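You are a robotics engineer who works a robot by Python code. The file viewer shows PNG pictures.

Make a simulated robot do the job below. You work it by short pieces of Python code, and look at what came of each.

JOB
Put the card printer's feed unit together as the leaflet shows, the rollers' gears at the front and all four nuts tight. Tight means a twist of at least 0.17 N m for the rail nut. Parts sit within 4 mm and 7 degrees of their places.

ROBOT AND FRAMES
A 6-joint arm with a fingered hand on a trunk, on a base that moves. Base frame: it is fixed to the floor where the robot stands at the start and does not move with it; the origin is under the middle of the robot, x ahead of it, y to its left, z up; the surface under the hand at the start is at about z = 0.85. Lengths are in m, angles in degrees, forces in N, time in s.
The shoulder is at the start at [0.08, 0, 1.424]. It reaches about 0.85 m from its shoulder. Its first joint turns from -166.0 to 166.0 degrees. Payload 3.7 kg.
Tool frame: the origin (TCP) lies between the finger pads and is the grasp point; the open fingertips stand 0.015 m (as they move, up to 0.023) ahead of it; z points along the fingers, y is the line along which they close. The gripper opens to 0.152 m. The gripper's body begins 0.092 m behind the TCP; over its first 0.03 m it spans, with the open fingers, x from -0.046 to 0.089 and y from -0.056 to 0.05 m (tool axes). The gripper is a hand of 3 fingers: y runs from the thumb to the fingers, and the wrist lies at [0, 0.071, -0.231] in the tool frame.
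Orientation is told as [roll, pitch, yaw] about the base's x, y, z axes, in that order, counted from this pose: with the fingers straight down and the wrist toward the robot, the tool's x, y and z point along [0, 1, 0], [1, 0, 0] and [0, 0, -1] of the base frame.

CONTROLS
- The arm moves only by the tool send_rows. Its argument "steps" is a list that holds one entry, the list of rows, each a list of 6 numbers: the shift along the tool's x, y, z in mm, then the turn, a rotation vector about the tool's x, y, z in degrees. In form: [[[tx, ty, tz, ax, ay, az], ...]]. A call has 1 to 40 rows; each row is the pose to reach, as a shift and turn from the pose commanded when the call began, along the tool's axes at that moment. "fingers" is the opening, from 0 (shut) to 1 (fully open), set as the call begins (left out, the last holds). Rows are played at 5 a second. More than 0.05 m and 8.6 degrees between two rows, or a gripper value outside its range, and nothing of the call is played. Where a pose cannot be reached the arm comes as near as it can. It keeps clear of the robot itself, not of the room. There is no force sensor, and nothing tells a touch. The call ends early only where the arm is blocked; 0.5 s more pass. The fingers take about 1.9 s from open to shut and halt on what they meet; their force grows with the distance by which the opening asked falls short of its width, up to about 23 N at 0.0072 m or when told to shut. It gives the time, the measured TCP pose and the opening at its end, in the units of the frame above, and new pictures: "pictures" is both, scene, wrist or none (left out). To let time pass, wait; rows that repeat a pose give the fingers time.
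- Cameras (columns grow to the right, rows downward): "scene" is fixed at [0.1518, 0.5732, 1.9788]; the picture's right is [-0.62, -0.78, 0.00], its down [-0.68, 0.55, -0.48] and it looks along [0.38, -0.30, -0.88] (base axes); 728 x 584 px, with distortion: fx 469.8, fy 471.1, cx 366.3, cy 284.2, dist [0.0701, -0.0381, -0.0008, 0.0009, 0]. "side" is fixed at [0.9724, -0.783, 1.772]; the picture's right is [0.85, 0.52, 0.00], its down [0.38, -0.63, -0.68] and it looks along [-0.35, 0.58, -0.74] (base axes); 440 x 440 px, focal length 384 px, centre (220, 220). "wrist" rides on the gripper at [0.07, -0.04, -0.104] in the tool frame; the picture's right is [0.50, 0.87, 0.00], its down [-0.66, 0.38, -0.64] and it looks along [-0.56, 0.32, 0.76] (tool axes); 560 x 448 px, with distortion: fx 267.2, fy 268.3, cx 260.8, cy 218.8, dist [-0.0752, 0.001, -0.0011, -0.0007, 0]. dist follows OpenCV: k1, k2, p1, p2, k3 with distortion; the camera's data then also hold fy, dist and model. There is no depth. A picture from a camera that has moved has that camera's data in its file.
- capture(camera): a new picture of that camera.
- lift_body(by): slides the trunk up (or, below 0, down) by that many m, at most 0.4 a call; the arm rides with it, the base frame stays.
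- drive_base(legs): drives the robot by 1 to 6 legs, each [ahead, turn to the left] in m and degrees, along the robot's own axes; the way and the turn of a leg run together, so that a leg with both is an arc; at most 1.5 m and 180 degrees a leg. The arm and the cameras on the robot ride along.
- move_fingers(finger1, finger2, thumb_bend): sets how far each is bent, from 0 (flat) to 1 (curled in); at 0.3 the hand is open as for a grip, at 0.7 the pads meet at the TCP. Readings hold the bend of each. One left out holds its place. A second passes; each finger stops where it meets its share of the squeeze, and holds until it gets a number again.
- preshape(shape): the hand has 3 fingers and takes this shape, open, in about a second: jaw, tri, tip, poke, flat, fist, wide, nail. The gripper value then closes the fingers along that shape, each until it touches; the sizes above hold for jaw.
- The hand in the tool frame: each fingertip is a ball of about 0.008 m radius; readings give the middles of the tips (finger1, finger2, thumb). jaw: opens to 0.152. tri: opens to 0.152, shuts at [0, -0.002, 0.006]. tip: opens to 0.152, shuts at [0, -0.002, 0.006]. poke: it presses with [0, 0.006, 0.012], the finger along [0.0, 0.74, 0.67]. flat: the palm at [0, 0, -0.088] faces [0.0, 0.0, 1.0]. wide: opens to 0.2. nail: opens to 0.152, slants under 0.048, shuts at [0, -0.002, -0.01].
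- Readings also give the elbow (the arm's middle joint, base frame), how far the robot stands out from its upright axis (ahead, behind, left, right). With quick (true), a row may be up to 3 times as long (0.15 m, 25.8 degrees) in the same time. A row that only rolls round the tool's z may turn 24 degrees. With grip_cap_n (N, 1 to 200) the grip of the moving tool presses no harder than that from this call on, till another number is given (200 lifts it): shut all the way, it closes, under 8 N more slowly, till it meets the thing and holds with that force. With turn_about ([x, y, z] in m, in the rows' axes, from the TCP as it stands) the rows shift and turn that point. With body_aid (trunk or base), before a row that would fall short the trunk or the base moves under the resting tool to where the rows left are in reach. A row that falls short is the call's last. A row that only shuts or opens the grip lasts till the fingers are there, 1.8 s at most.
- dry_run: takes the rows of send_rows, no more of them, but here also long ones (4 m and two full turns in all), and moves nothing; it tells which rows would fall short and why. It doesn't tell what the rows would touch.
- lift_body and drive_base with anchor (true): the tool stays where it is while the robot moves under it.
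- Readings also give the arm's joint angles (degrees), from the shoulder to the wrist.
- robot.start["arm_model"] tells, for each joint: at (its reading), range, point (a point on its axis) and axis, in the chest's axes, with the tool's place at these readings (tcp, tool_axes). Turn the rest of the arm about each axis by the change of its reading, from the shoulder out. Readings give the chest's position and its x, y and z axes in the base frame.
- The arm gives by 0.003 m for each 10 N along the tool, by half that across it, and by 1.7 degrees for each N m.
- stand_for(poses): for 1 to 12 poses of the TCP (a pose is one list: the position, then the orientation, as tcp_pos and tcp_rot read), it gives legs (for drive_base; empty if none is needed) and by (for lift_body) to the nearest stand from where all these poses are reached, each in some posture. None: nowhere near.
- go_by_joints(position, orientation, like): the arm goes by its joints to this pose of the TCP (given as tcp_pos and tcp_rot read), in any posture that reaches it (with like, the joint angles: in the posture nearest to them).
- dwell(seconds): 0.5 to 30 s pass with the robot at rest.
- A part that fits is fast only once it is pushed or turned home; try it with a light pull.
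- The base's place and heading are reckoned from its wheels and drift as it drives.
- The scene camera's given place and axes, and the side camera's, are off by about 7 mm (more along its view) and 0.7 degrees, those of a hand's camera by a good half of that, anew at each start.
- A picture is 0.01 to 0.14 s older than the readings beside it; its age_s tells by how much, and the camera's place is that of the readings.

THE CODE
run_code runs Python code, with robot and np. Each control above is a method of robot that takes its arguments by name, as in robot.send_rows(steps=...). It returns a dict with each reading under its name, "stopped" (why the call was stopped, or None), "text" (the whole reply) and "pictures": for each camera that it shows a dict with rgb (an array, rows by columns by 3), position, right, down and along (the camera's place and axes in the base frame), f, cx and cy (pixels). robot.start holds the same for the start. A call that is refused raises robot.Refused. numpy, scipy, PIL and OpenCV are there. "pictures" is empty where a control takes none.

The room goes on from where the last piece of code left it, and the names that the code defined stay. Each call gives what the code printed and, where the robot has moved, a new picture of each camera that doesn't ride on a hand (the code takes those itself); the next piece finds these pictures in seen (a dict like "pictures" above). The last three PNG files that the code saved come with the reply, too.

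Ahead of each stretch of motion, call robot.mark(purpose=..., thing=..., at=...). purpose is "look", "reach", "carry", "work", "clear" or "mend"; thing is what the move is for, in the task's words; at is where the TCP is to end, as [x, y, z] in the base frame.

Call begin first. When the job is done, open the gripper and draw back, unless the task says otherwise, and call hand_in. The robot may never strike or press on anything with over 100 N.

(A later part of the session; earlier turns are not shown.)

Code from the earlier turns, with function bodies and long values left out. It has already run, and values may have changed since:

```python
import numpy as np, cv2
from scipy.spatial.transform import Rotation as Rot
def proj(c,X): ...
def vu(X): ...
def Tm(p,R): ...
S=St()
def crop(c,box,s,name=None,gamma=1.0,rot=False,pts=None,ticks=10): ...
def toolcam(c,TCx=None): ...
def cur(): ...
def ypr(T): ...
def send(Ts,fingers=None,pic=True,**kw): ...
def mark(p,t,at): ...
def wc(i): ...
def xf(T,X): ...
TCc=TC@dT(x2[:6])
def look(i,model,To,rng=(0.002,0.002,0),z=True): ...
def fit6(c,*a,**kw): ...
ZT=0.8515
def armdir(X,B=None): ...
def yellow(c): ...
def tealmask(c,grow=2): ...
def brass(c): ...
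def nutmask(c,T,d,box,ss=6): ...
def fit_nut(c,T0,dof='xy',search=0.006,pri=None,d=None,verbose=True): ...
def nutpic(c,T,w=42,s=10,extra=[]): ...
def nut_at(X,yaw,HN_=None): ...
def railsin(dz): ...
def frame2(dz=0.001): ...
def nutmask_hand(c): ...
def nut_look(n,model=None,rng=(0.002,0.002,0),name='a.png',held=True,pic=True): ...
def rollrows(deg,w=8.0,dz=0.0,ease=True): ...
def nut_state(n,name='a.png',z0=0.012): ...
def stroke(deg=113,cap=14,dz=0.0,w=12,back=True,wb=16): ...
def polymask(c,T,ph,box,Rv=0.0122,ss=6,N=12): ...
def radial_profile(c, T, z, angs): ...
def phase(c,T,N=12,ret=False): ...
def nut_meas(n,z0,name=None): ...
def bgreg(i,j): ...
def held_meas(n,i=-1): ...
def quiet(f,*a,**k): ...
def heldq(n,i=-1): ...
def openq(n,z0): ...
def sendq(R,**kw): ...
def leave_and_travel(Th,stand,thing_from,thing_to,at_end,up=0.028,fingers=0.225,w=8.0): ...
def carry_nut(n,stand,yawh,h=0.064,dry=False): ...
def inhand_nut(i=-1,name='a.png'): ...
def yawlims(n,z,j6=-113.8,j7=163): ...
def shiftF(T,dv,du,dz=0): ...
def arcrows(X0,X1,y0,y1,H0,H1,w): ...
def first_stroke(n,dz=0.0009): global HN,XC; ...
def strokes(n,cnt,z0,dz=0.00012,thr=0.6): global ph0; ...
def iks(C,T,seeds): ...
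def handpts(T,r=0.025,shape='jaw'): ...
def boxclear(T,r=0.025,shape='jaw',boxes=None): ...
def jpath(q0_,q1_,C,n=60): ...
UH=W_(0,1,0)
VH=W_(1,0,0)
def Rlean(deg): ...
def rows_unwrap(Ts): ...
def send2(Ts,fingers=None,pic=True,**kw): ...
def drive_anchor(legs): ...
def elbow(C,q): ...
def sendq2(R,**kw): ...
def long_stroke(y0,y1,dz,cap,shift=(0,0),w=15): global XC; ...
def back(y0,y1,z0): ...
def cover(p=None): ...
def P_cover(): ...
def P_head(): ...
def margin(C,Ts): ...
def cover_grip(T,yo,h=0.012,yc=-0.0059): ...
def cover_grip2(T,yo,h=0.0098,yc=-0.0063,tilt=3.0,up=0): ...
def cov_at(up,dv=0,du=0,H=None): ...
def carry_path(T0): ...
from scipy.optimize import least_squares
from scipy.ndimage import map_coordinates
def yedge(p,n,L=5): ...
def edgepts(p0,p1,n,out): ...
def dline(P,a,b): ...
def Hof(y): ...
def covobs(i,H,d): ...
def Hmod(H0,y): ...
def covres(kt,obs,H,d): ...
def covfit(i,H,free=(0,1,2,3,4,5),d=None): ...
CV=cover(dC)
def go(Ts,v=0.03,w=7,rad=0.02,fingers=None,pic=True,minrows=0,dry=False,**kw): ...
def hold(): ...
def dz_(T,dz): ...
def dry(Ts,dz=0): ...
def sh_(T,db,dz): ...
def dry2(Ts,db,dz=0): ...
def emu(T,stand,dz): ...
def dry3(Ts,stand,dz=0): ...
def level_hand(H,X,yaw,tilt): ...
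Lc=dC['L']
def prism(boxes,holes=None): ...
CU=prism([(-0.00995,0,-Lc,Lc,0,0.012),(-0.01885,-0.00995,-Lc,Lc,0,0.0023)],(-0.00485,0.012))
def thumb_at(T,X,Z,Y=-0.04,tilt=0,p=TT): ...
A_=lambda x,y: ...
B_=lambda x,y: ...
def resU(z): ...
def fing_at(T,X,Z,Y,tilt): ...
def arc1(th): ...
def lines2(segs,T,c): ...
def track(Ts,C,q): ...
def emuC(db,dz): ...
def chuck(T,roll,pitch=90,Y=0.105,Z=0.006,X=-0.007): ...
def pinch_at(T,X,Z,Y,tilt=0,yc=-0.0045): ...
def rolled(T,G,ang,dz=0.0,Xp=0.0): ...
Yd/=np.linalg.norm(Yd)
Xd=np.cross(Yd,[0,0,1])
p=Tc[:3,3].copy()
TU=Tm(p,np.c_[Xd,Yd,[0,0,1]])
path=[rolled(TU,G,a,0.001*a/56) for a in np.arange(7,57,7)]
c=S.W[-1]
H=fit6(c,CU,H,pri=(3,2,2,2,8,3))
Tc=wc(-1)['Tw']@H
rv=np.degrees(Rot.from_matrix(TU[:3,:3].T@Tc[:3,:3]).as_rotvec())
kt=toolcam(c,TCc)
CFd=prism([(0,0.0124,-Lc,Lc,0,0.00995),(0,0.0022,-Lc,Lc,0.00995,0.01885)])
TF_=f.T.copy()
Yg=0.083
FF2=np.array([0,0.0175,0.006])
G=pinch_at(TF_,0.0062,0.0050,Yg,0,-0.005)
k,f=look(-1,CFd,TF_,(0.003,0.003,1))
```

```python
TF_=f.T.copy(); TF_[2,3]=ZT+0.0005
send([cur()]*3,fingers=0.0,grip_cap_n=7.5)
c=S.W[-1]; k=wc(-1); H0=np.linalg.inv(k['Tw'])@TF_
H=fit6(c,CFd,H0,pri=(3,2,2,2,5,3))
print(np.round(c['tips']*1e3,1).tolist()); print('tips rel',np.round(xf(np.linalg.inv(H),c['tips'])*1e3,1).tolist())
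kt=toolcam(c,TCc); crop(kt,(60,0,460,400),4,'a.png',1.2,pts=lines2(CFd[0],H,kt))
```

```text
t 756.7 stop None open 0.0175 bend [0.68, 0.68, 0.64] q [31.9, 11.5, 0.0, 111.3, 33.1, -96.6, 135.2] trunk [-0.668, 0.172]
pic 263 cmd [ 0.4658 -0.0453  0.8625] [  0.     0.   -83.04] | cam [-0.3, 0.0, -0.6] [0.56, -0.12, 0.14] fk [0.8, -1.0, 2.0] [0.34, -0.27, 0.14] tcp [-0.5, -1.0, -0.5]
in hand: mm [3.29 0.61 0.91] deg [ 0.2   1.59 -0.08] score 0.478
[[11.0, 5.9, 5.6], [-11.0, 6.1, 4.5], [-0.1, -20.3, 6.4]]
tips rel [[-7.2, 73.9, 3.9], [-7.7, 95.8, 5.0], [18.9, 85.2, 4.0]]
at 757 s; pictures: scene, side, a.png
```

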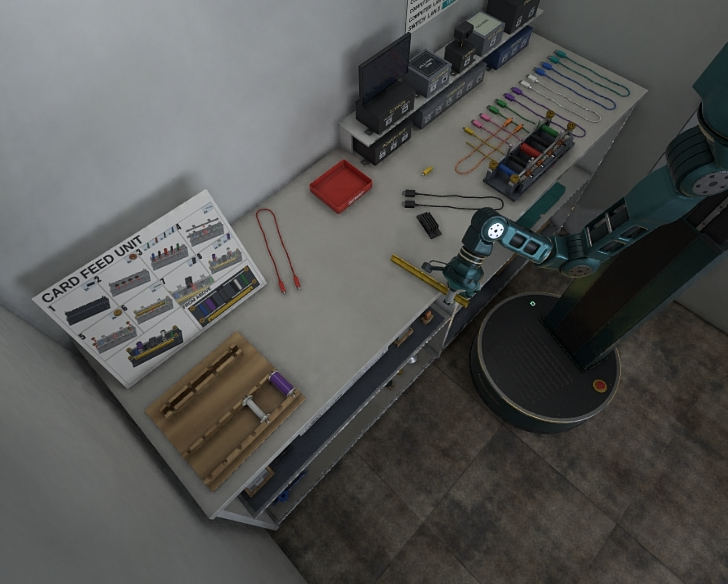

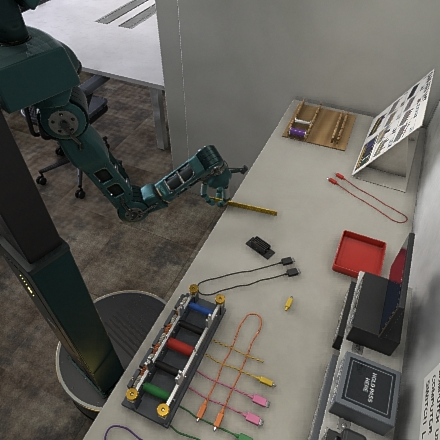

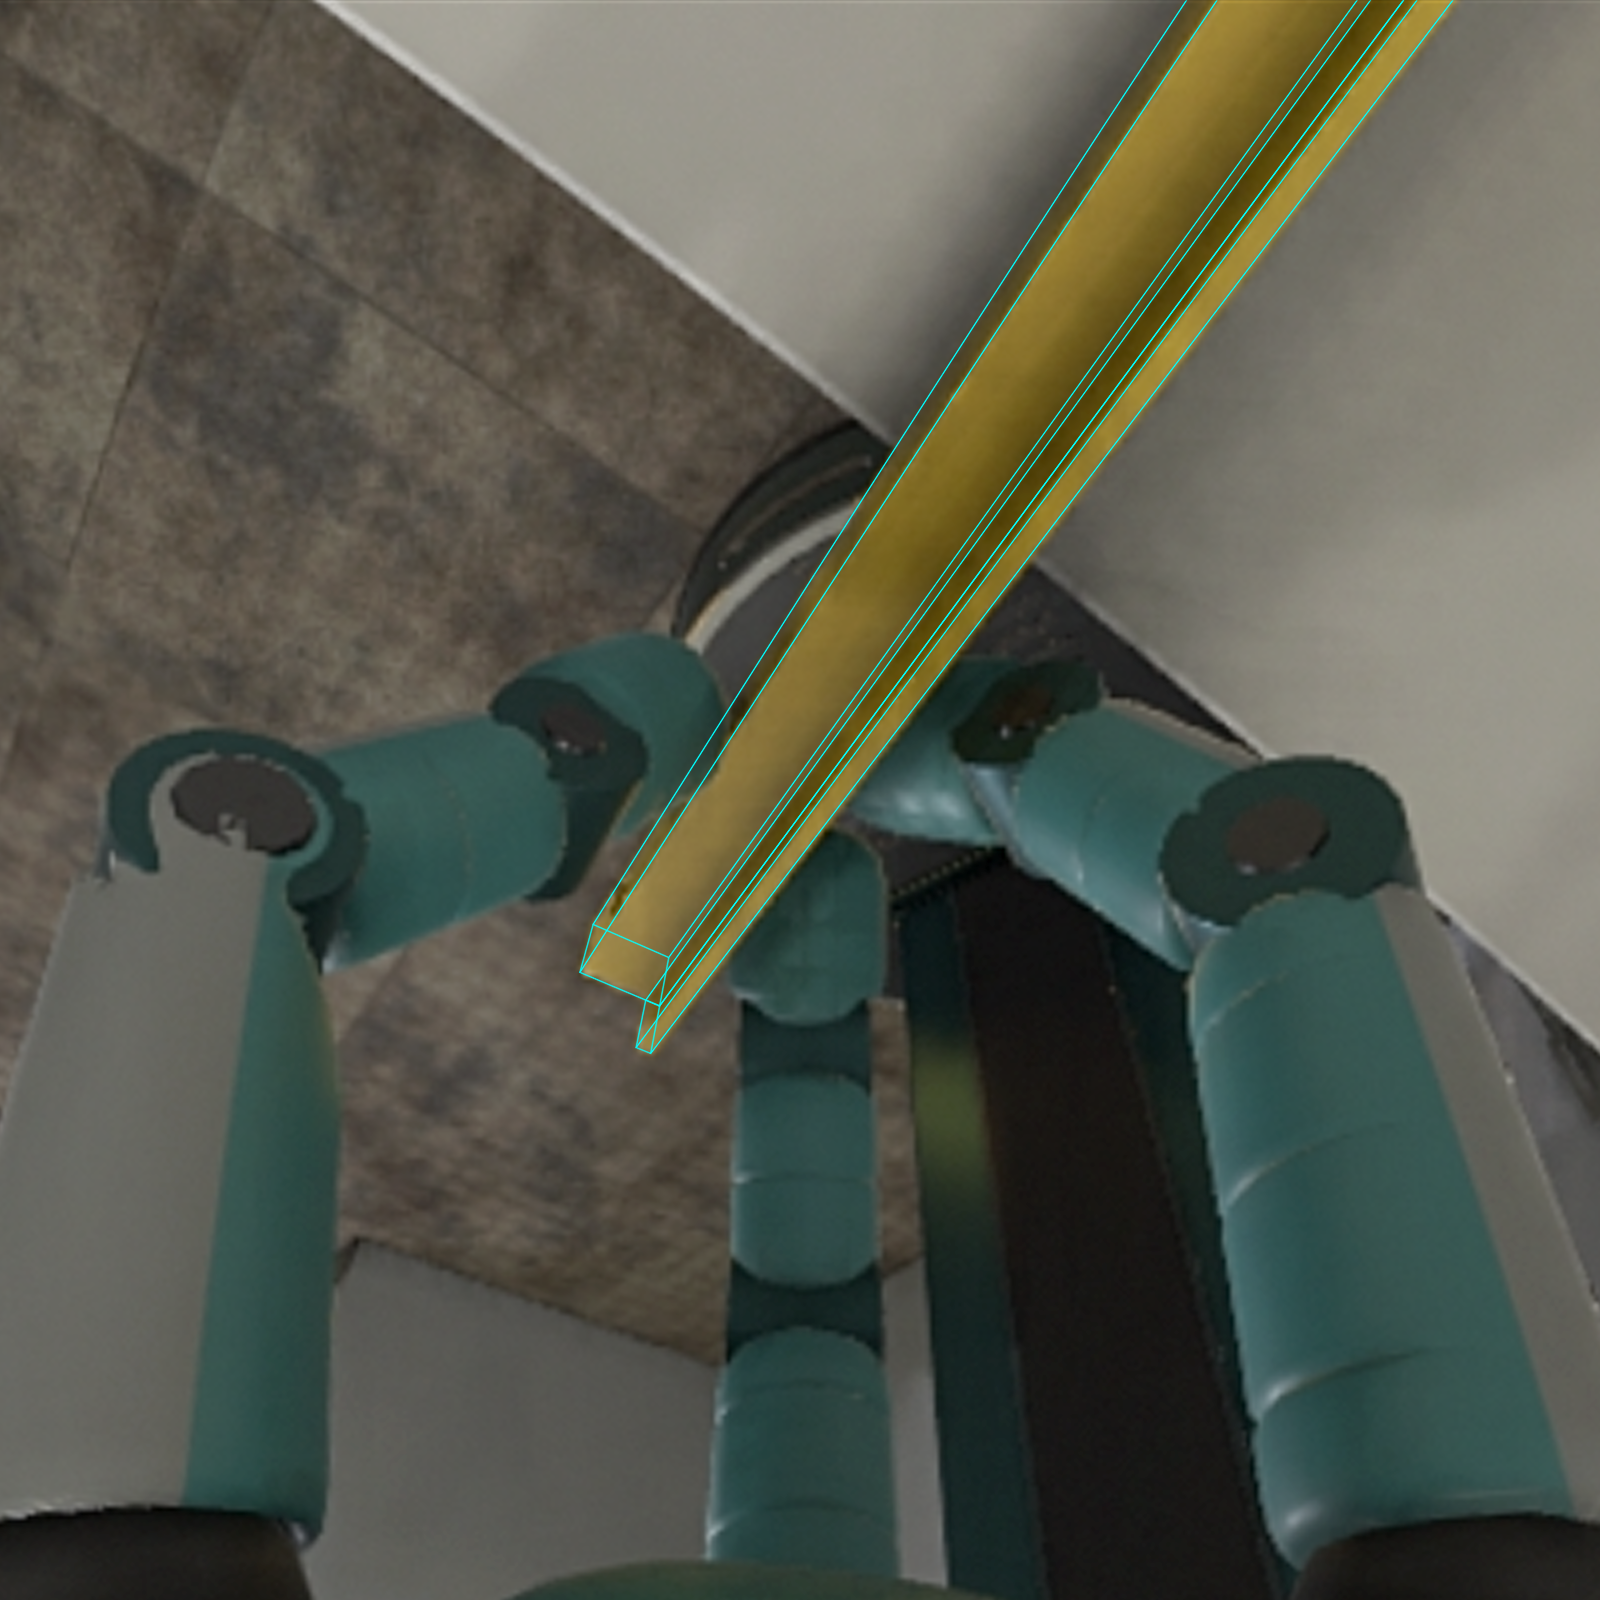

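```python
Tc=cur()@H
Yd=Tc[:3,1].copy(); Yd[2]=0; Yd/=np.linalg.norm(Yd); Xd=np.cross(Yd,[0,0,1]); p=Tc[:3,3].copy(); p[2]=ZT
TF_=Tm(p,np.c_[Xd,Yd,[0,0,1]]); G=cur()
path=[rolled(TF_,G,a,0.0005*a/54,0.0124) for a in np.arange(6,55,6)]
mark('mend','gear cover',path[-1][:3,3])
go(path,v=0.01,w=6,rad=0.001)
c=S.W[-1]; H=fit6(c,CFd,H,pri=(3,2,2,2,8,3))
print(np.round(c['tips']*1e3,1).tolist());print('tips rel',np.round(xf(np.linalg.inv(H),c['tips'])*1e3,1).tolist())
Tc=wc(-1)['Tw']@H; rv=np.degrees(Rot.from_matrix(TF_[:3,:3].T@Tc[:3,:3]).as_rotvec()); print(vu(Tc[:3,3]),np.round(rv,1))
kt=toolcam(c,TCc); crop(kt,(60,0,460,400),3,'a.png',1.2,pts=lines2(CFd[0],H,kt))
if rv[1]>52:
    send([cur()]*3,fingers=0.42)
    TN=TF_@Tm([0.0124+0.00485,0,0],np.eye(3))
    k,f=look(-1,CV,TN,(0.004,0.003,1.5),z=False); print(vu(f.T[:3,3]),ypr(f.T))
    print('tips rel',np.round(xf(np.linalg.inv(f.T)@k['Tw'],k['tips'])*1e3,1).tolist())
    crop(k,(60,0,460,400),3,'b.png',1.2,pts=lines2(CV[0],f.T,k))
```

```text
ik worst 0.0000 min [  10.   12.   57.   -8. -110.  136.] max [ 30.  39. 110.  30. -98. 144.] end [  10.   39.   57.   -8. -108.  144.]
t 759.4 stop None open 0.0168 bend [0.69, 0.69, 0.64] q [9.8, 39.4, 0.0, 57.8, -7.5, -108.6, 144.1] trunk [-0.668, 0.172]
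pic 264 cmd [ 0.4641 -0.0309  0.8695] [ -0.85 -54.   -82.61] | cam [-0.3, 1.1, -0.3] [0.16, -0.17, -0.17] fk [1.5, -1.3, 2.7] [0.23, -0.42, 0.02] tcp [-0.2, -0.9, 0.6]
in hand: mm [ 0.6  -0.06 -0.29] deg [0.51 2.05 0.35] score 0.513
[[9.0, 5.3, 4.6], [-9.2, 5.6, 4.4], [-0.1, -20.3, 6.4]]
tips rel [[-7.0, 76.0, 4.3], [-7.4, 94.2, 4.3], [18.7, 85.2, 4.2]]
[ 0.5496 -0.028   0.8629] [ 0.6 57.7  0.1]
t 761.4 stop None open 0.063 bend [0.53, 0.53, 0.53] q [9.8, 39.2, 0.0, 58.0, -7.4, -108.7, 144.1] trunk [-0.668, 0.172]
pic 265 cmd [ 0.4641 -0.0309  0.8695] [ -0.85 -54.   -82.61] | cam [-1.1, -0.3, -1.0] [0.37, -0.37, -0.12] fk [0.4, -0.7, 1.9] [0.34, -0.34, 0.02] tcp [-0.3, -0.9, 0.5]
fit 0.502 median 0.268 dv,du mm [ 1.6 -0.2] yaw -0.05 dz [] n [247]
[ 0.5481 -0.016   0.8515] [ 180.      0.   -173.71]
tips rel [[-22.5, 50.2, 30.3], [-23.1, 120.0, 30.8], [12.8, 85.0, -16.6]]
at 761 s; pictures: scene, side, a.png, b.png
```

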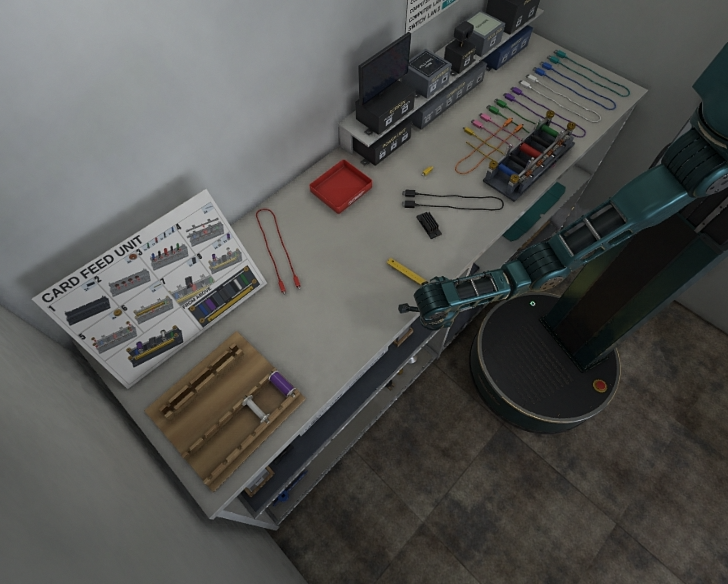

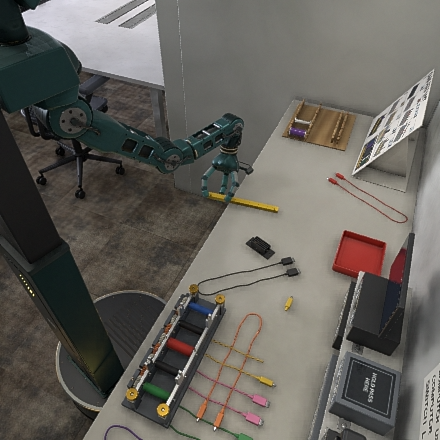

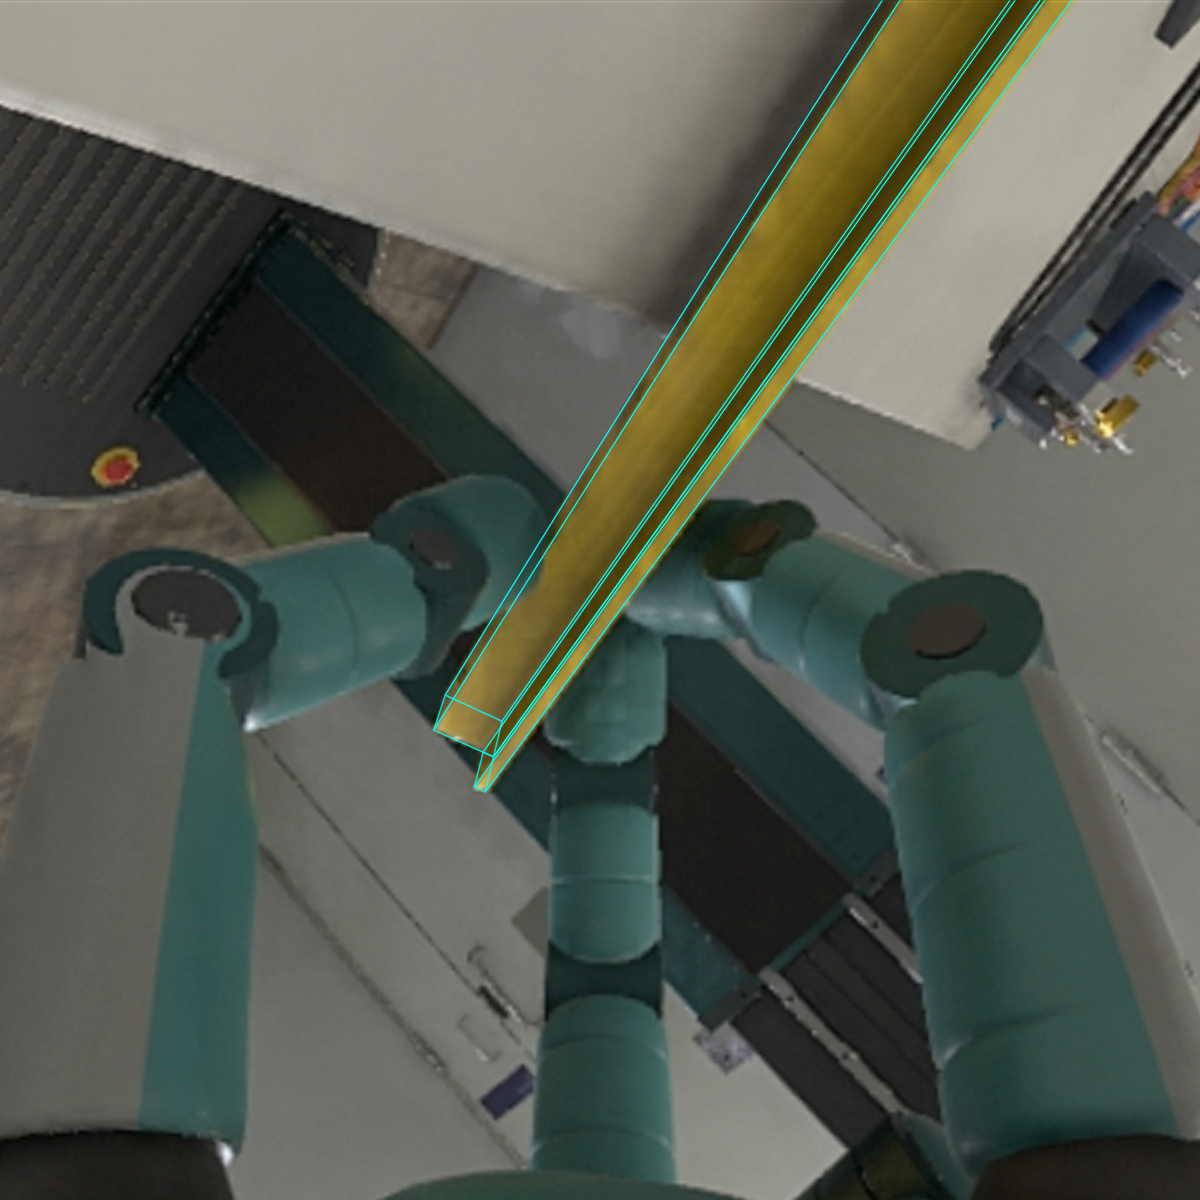

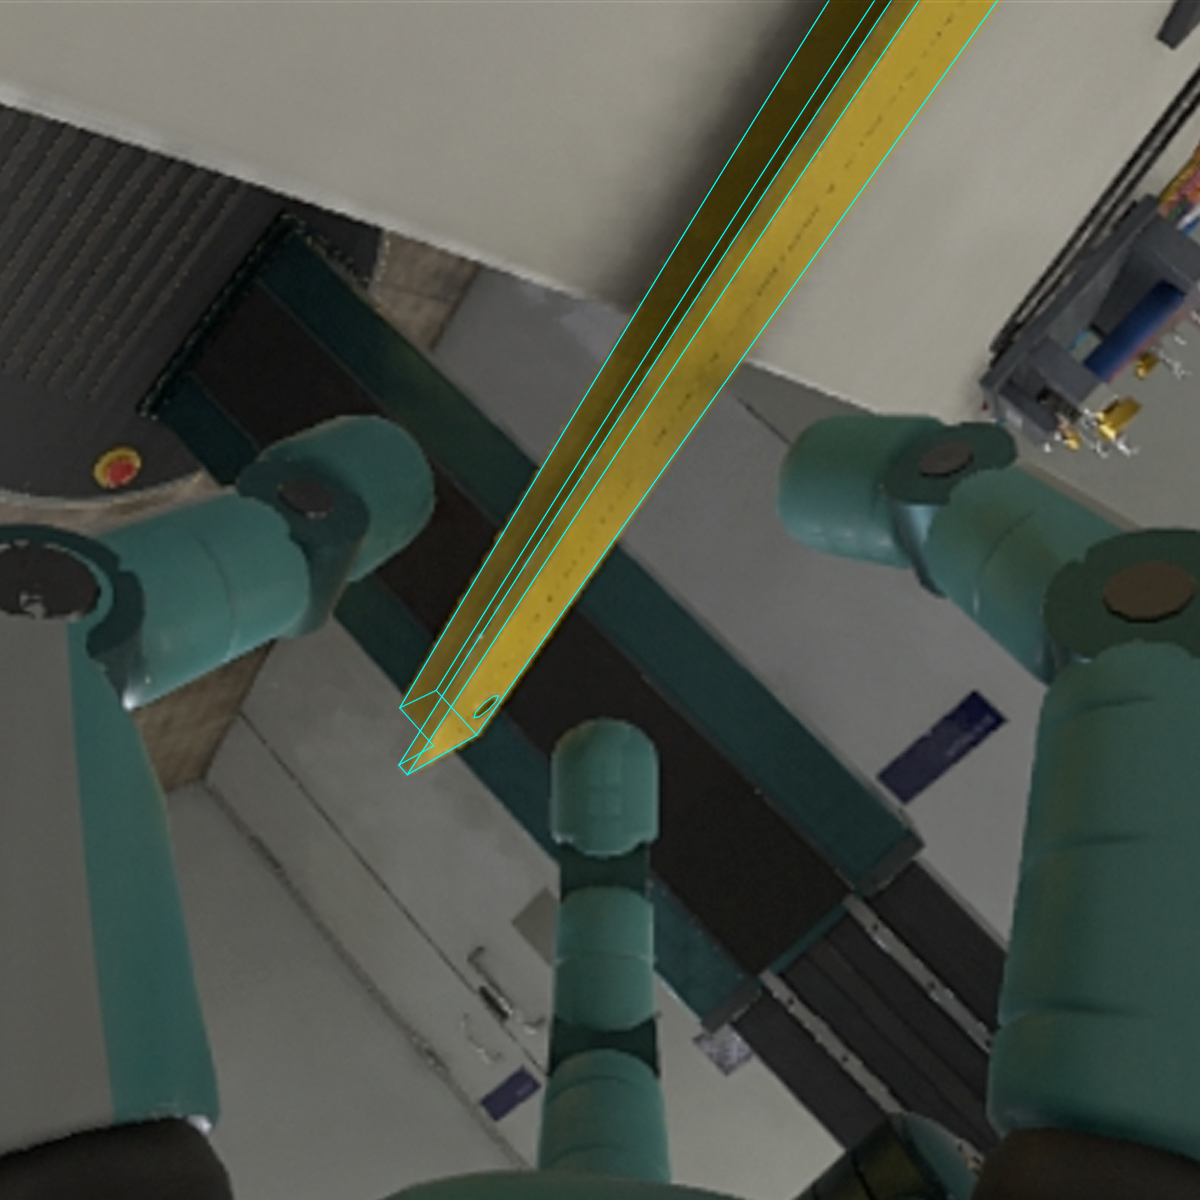

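```python
TCV=f.T.copy(); YO=-0.0175
def cg(h,Y=YO,tilt=4.5,yc=-0.0063,X=0.0046): return pinch_at(TCV,X,h,Y,tilt,yc)
mark('mend','gear cover',cg(0.0105)[:3,3])
go([pinch_at(TCV,0.003,0.007,0.085,-38,-0.010),pinch_at(TCV,0.0046,0.016,0.085,-10,-0.010),pinch_at(TCV,0.0046,0.020,0.055,0,-0.009)],v=0.012,w=6.5,rad=0.008,pic=False)
go([cg(0.020,0.0,3),cg(0.0145)],v=0.016,rad=0.01,fingers=0.315)
k,f=look(-1,CV,TCV,(0.003,0.003,1)); H=covfit(-1,np.linalg.inv(k['Tw'])@f.T,(0,1,2,3,5))
print(np.round(k['tips']*1e3,1).tolist(), vu((k['Tw']@H)[:3,3]))
kt=toolcam(S.W[-1],TCc); crop(kt,(60,0,460,400),4,'a.png',1.2,pts=lines2(CV[0],H,kt))
```

```text
ik worst 0.0000 min [  10.   17.   62.   -6. -109.  136.] max [ 32.  38. 106.  32. -97. 144.] end [ 32.  17. 106.  32. -97. 136.]
t 764.1 stop None open 0.063 bend [0.53, 0.53, 0.53] q [32.4, 17.5, 0.0, 106.0, 33.1, -97.0, 135.6] trunk [-0.668, 0.172]
ik worst 0.0000 min [ 33.  18.  90.  33. -96. 126.] max [ 39.  25. 105.  39. -91. 135.] end [ 39.  25.  90.  39. -91. 126.]
t 765.6 stop None open 0.0479 bend [0.57, 0.58, 0.57] q [39.6, 25.6, 0.0, 89.8, 39.2, -91.5, 126.2] trunk [-0.668, 0.172]
pic 266 cmd [ 0.5657 -0.0162  0.8715] [  0.     4.5  -83.71] | cam [-1.4, -0.9, -1.7] [0.5, 0.12, 0.14] fk [0.5, -2.0, 2.2] [0.38, -0.03, 0.1] tcp [-0.5, 0.3, -0.5]
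fit 0.528 median 0.204 dv,du mm [-1.4  0.8] yaw -0.11 dz [0.9] n [317]
-1 rot [ 0.  0. -0.] sd [0.02 0.04 0.08 0.05 0.01] rms 0.15 n 103 tips [[-17.1, -46.8, 12.1], [-17.6, 9.1, 12.5], [31.1, -18.6, 15.8]]
[[27.9, 16.5, 5.8], [-28.0, 16.8, 5.8], [-0.2, -32.0, 6.3]] [ 0.5476 -0.0176  0.8522]
at 766 s; pictures: scene, side, a.png
```

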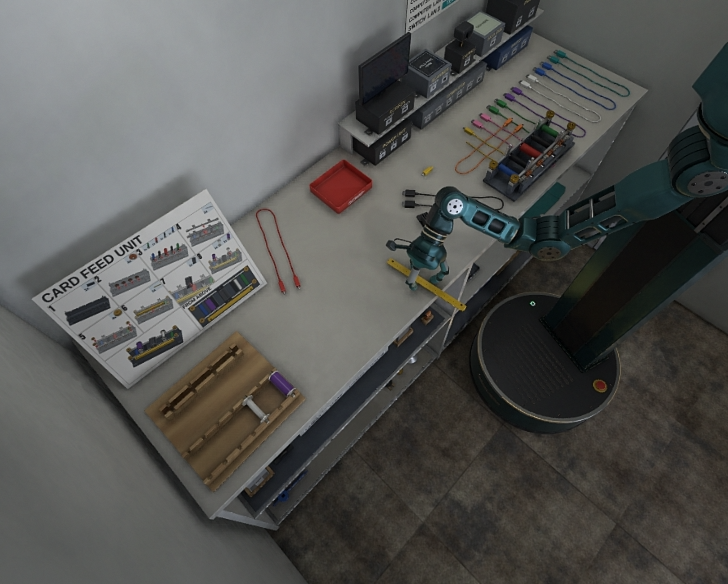

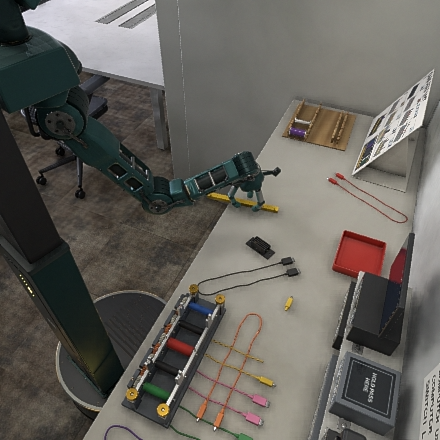

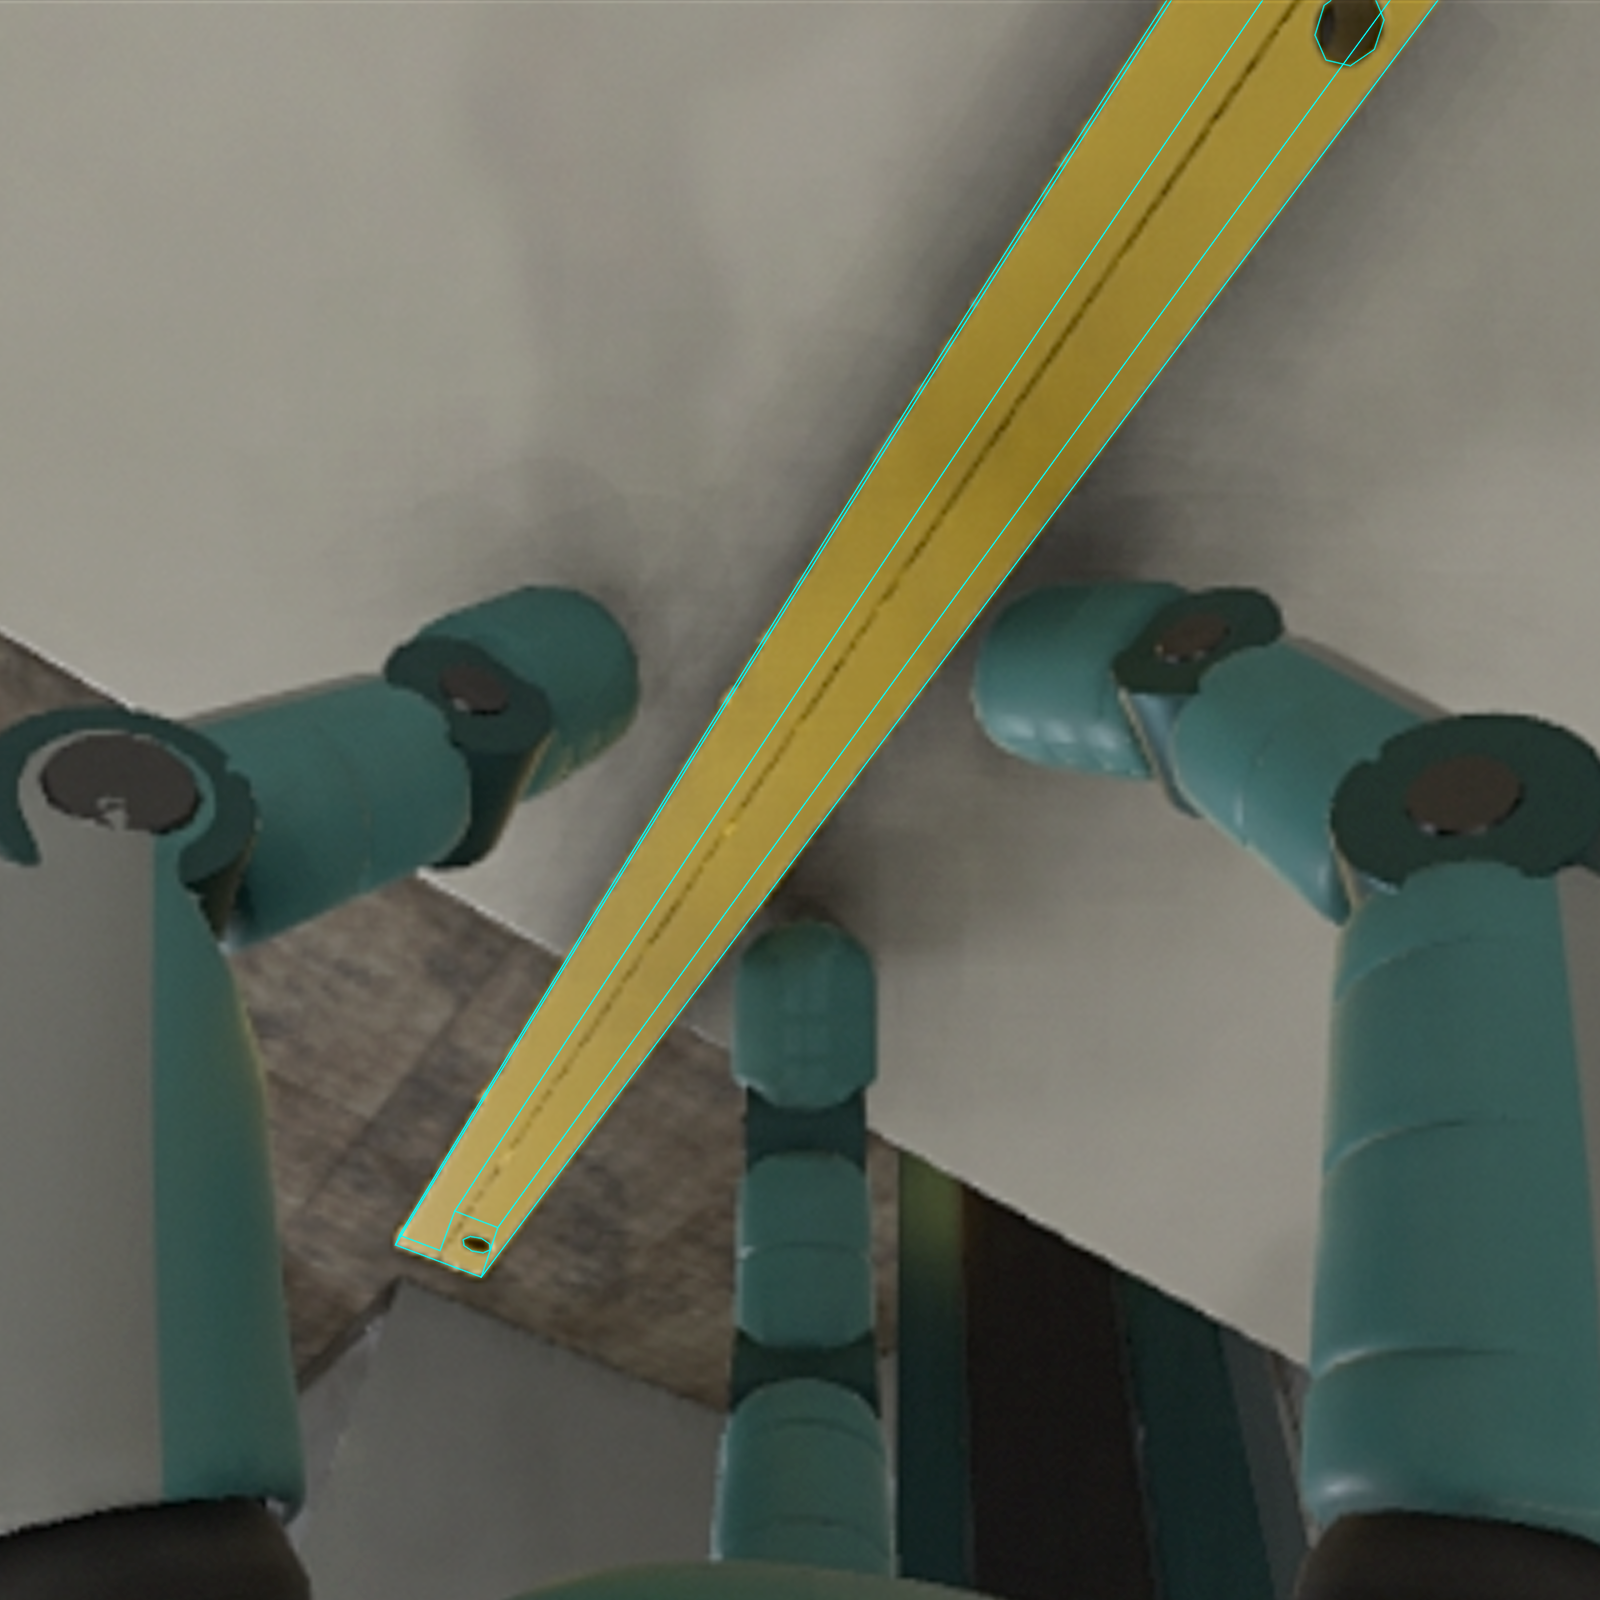

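```python
T=cur(); T[2,3]-=0.0033
go([T],v=0.002)
Hp=H.copy(); Hp[:3,3]-=cur()[:3,:3].T@np.array([0,0,-0.0033])
H=covfit(-1,Hp,(0,1,2,3,5)); print(np.round(S.W[-1]['tips']*1e3,1).tolist())
print('at touch',np.round(xf(np.linalg.inv(H),np.array([[0.020,0.0116,0.0062],[-0.020,0.0116,0.0062],[0,-0.024,0.0063]]))*1e3,1).tolist())
```

```text
ik worst 0.0000 min [ 39.  25.  90.  39. -91. 126.] max [ 39.  25.  90.  39. -91. 126.] end [ 39.  25.  90.  39. -91. 126.]
t 766.4 stop None open 0.0479 bend [0.57, 0.58, 0.57] q [39.5, 25.4, 0.0, 89.4, 39.1, -91.0, 125.8] trunk [-0.668, 0.172]
pic 267 cmd [ 0.5657 -0.0162  0.8682] [  0.     4.5  -83.71] | cam [0.8, -0.2, -0.9] [0.29, 0.04, 0.13] fk [0.7, -1.5, 2.2] [0.29, -0.01, 0.16] tcp [-0.3, -0.4, -1.2]
-1 rot [ 0.2  0.  -0.1] sd [0.04 0.07 0.15 0.09 0.03] rms 0.30 n 104 tips [[-16.5, -46.3, 9.1], [-17.1, 9.6, 9.2], [31.8, -18.0, 12.6]]
[[27.9, 16.5, 5.8], [-28.0, 16.8, 5.8], [-0.2, -32.0, 6.3]]
at touch [[-11.6, -38.4, 9.1], [-11.8, 1.6, 9.2], [23.8, -18.2, 11.9]]
at 766 s; pictures: scene, side
```

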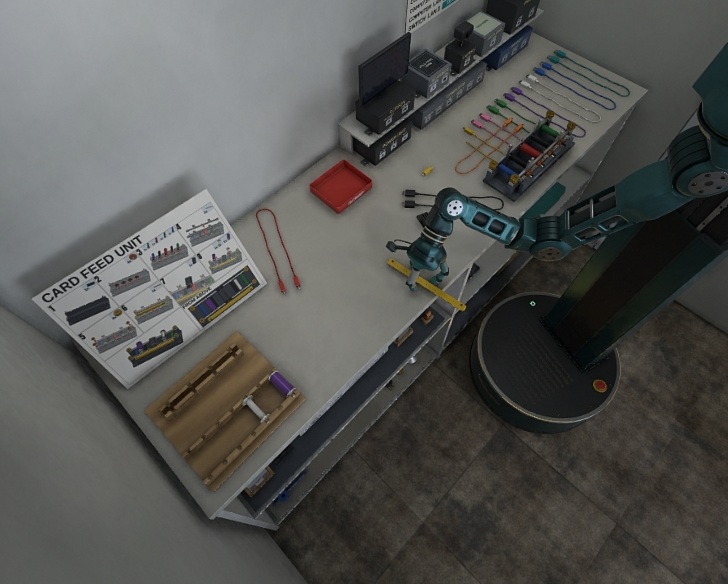

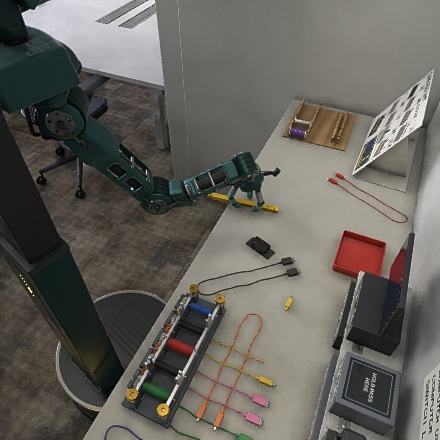

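```python
H_b=H.copy()
send([cur()]*5,fingers=0.0,grip_cap_n=10.5)
c=S.W[-1]; print(np.round(c['tips']*1e3,1).tolist())
H1=fit6(c,CV,H_b@Tm([0.004,0,0.001],np.eye(3)),pri=(4,2,3,2,5,3))
H=covfit(-1,H1); D=np.linalg.inv(H_b)@H; print('moved',np.round(D[:3,3]*1e3,1),np.round(np.degrees(Rot.from_matrix(D[:3,:3]).as_rotvec()),1))
kt=toolcam(c,TCc); crop(kt,(60,0,460,400),4,'a.png',1.2,pts=lines2(CV[0],H,kt))
```

```text
t 768.5 stop None open 0.0226 bend [0.68, 0.68, 0.63] q [39.5, 25.4, 0.0, 89.4, 39.1, -91.0, 125.8] trunk [-0.668, 0.172]
pic 268 cmd [ 0.5657 -0.0162  0.8682] [  0.     4.5  -83.71] | cam [0.9, -0.4, -0.9] [0.31, 0.04, 0.11] fk [0.7, -1.5, 2.2] [0.29, -0.01, 0.16] tcp [-0.3, -0.5, -1.3]
[[11.1, 7.0, 5.2], [-12.7, 6.8, 5.0], [-0.9, -24.1, 7.6]]
in hand: mm [-0.19  0.99  1.25] deg [-0.37  1.56  0.86] score 0.512
-1 rot [-0.6 -1.4  0.1] sd [0.03 0.05 0.12 0.07 0.53 0.02] rms 0.21 n 95 tips [[-11.5, -30.1, 8.9], [-11.1, -6.3, 9.6], [19.8, -18.5, 9.4]]
moved [3.8 0.7 1. ] [-0.9  0.1  1. ]
at 769 s; pictures: scene, side, a.png
```

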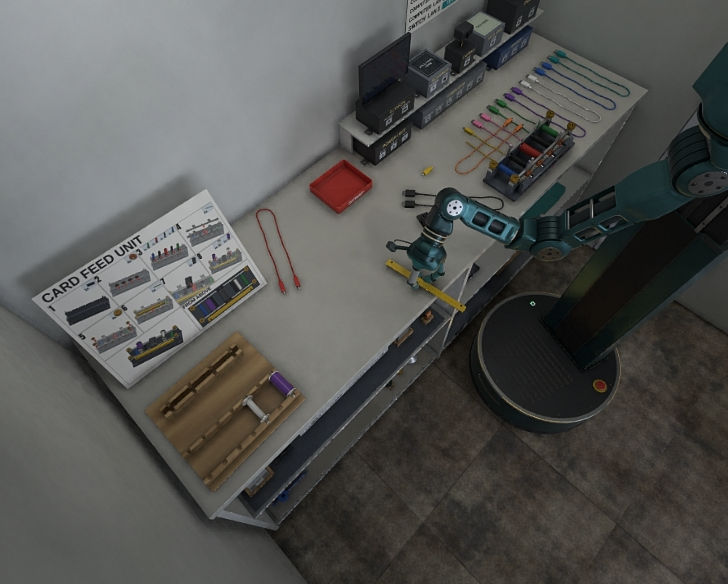

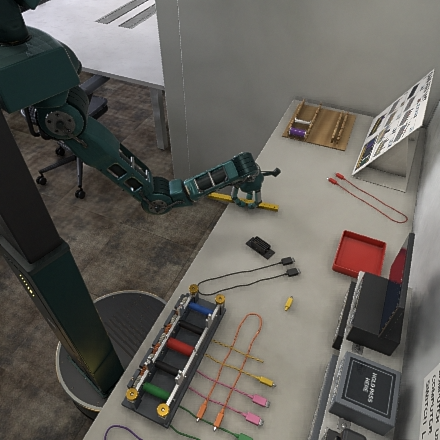

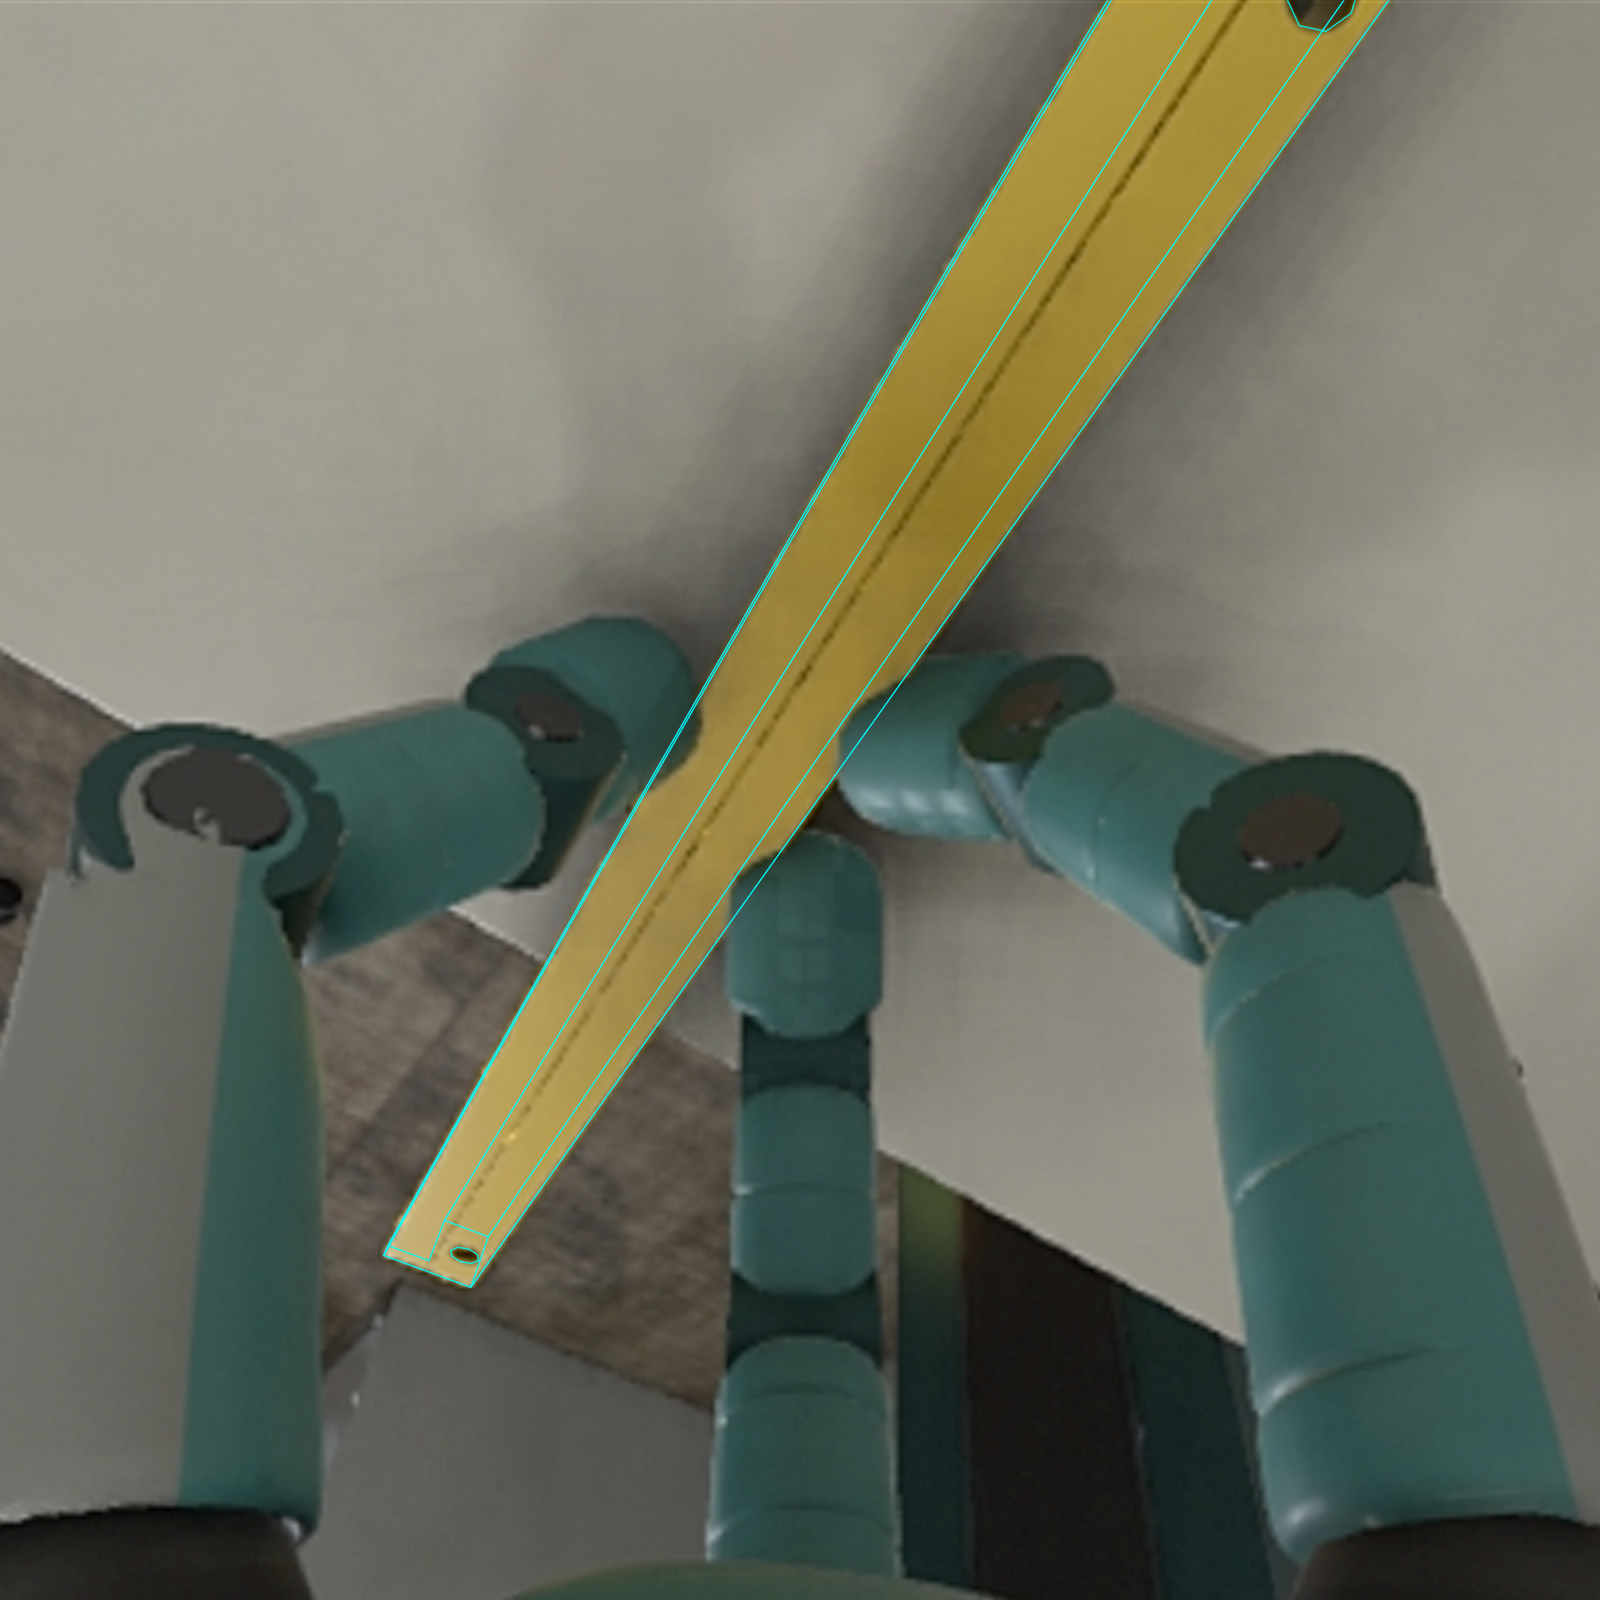

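```python
def thumb_outline(i):
    c=S.W[i]; kt=toolcam(c,TCc); rgb=c['rgb'].astype(float); g=(rgb[...,1]-rgb[...,0])/np.maximum(rgb[...,1],25)
    t=c['tips'][2].copy(); t[0]=0; p=proj(kt,t); pts=[]
    for a in np.radians(np.arange(-125,-24,5)):
        n=np.array([np.cos(a),np.sin(a)]); ts=np.linspace(8,30,111); P=p[None]+ts[:,None]*n[None]
        v=map_coordinates(g,[P[:,1],P[:,0]],order=1); a_,b_=np.median(v[:25]),np.median(v[-20:])
        j=np.argmax(v<(a_+b_)/2); pts.append(P[j])
    return np.array(pts),kt,t
def backp(kt,uv):
    r=least_squares(lambda z:proj(kt,np.array([0,z[0],z[1]])*1e-3)-uv,[-22,6.]); return r.x
ref,ktr,tr=thumb_outline(245); pr=proj(ktr,tr); an=np.arctan2(*(ref-pr)[:,::-1].T); rr=np.linalg.norm(ref-pr,axis=1); co=np.polyfit(an,rr,3)
for i in (244,245,247,248,252,253,262,266,267,249,250,263,264,268):
    P,kt,t=thumb_outline(i)
    def res(z):
        D=P-z; sc_=np.linalg.norm(tr-kt['position'])/np.linalg.norm(t-kt['position'])
        return np.linalg.norm(D,axis=1)-sc_*np.polyval(co,np.arctan2(D[:,1],D[:,0]))
    r=least_squares(res,proj(kt,t),loss='soft_l1',f_scale=0.3)
    print(i,'read',np.round(t[1:]*1e3,1),'seen',np.round(backp(kt,r.x),1),'rms %.2f'%np.sqrt(np.mean(r.fun**2)))
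```

```text
244 read [-32.    6.3] seen [-32.1   6.2] rms 0.16
245 read [-22.7   6.6] seen [-22.7   6.6] rms 0.17
247 read [-16.    5.5] seen [-15.3   6.1] rms 0.19
248 read [-31.9   6.1] seen [-31.8   6.6] rms 0.23
252 read [-20.    6.9] seen [-19.5   5.9] rms 0.21
253 read [-32.    5.8] seen [-32.1   5.9] rms 0.25
262 read [-35.5   5.9] seen [-36.    6.5] rms 0.56
266 read [-32.    6.3] seen [-32.    6.5] rms 0.18
267 read [-32.    6.3] seen [-32.    6.6] rms 0.15
249 read [-22.2   5.9] seen [-22.    6.6] rms 0.16
250 read [-22.2   5.9] seen [-22.    6.5] rms 0.20
263 read [-20.3   6.4] seen [-20.3   6.1] rms 0.27
264 read [-20.3   6.4] seen [-17.3   5.3] rms 3.25
268 read [-24.1   7.6] seen [-23.6   7.1] rms 0.14
at 769 s; pictures: none, as the robot has not moved
```

```python
S.H=H.copy()
mark('carry','gear cover',cov_at(0.0)[:3,3])
A=cur(); A[2,3]+=0.008; B=cur(); B[2,3]+=0.016; B[:3,3]+=0.03*VH-0.01*UH
go([A,B],v=0.006,rad=0.005)
def thumb_seen(i):
    P,kt,t=thumb_outline(i); sc_=np.linalg.norm(tr-kt['position'])/np.linalg.norm(t-kt['position'])
    r=least_squares(lambda z:np.linalg.norm(P-z,axis=1)-sc_*np.polyval(co,np.arctan2((P-z)[:,1],(P-z)[:,0])),proj(kt,t),loss='soft_l1',f_scale=0.3)
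    return np.r_[0,backp(kt,r.x)-[0,0.1]]*1e-3,np.sqrt(np.mean(r.fun**2))
def status(Hp):
    c=S.W[-1]; print(np.round(c['tips']*1e3,1).tolist())
    H=covfit(-1,Hp); t,e=thumb_seen(-1); print('thumb seen',np.round(t*1e3,1),'rms %.2f'%e,'in cover',np.round(xf(np.linalg.inv(H),t)*1e3,1)); return H
H=status(S.H)
kt=toolcam(S.W[-1],TCc); crop(kt,(60,0,460,400),3,'a.png',1.2,pts=lines2(CV[0],H,kt))
```

```text
ik worst 0.0000 min [ 39.  25.  86.  39. -93. 124.] max [ 42.  29.  91.  40. -91. 127.] end [ 42.  29.  86.  40. -93. 124.]
t 770.6 stop None open 0.0236 bend [0.68, 0.68, 0.62] q [42.6, 29.6, 0.0, 85.8, 40.4, -93.3, 123.9] trunk [-0.668, 0.172]
pic 269 cmd [ 0.5957 -0.0262  0.8842] [  0.     4.5  -83.71] | cam [-1.5, 0.4, -0.3] [0.34, 0.1, 0.24] fk [0.7, -1.0, 2.6] [0.26, -0.05, 0.29] tcp [-1.3, 0.4, -0.6]
[[11.1, 7.0, 5.2], [-12.4, 7.6, 4.2], [1.0, -24.2, 6.2]]
-1 rot [-0.2 -0.8 -0. ] sd [0.05 0.07 0.19 0.1  0.8  0.03] rms 0.32 n 96 tips [[-11.5, -30.3, 9.2], [-11.9, -6.8, 10.7], [19.8, -20.5, 10.6]]
thumb seen [  0.  -23.5   6.6] rms 0.11 in cover [ 19.2 -19.5  10.2]
at 771 s; pictures: scene, side, a.png
```

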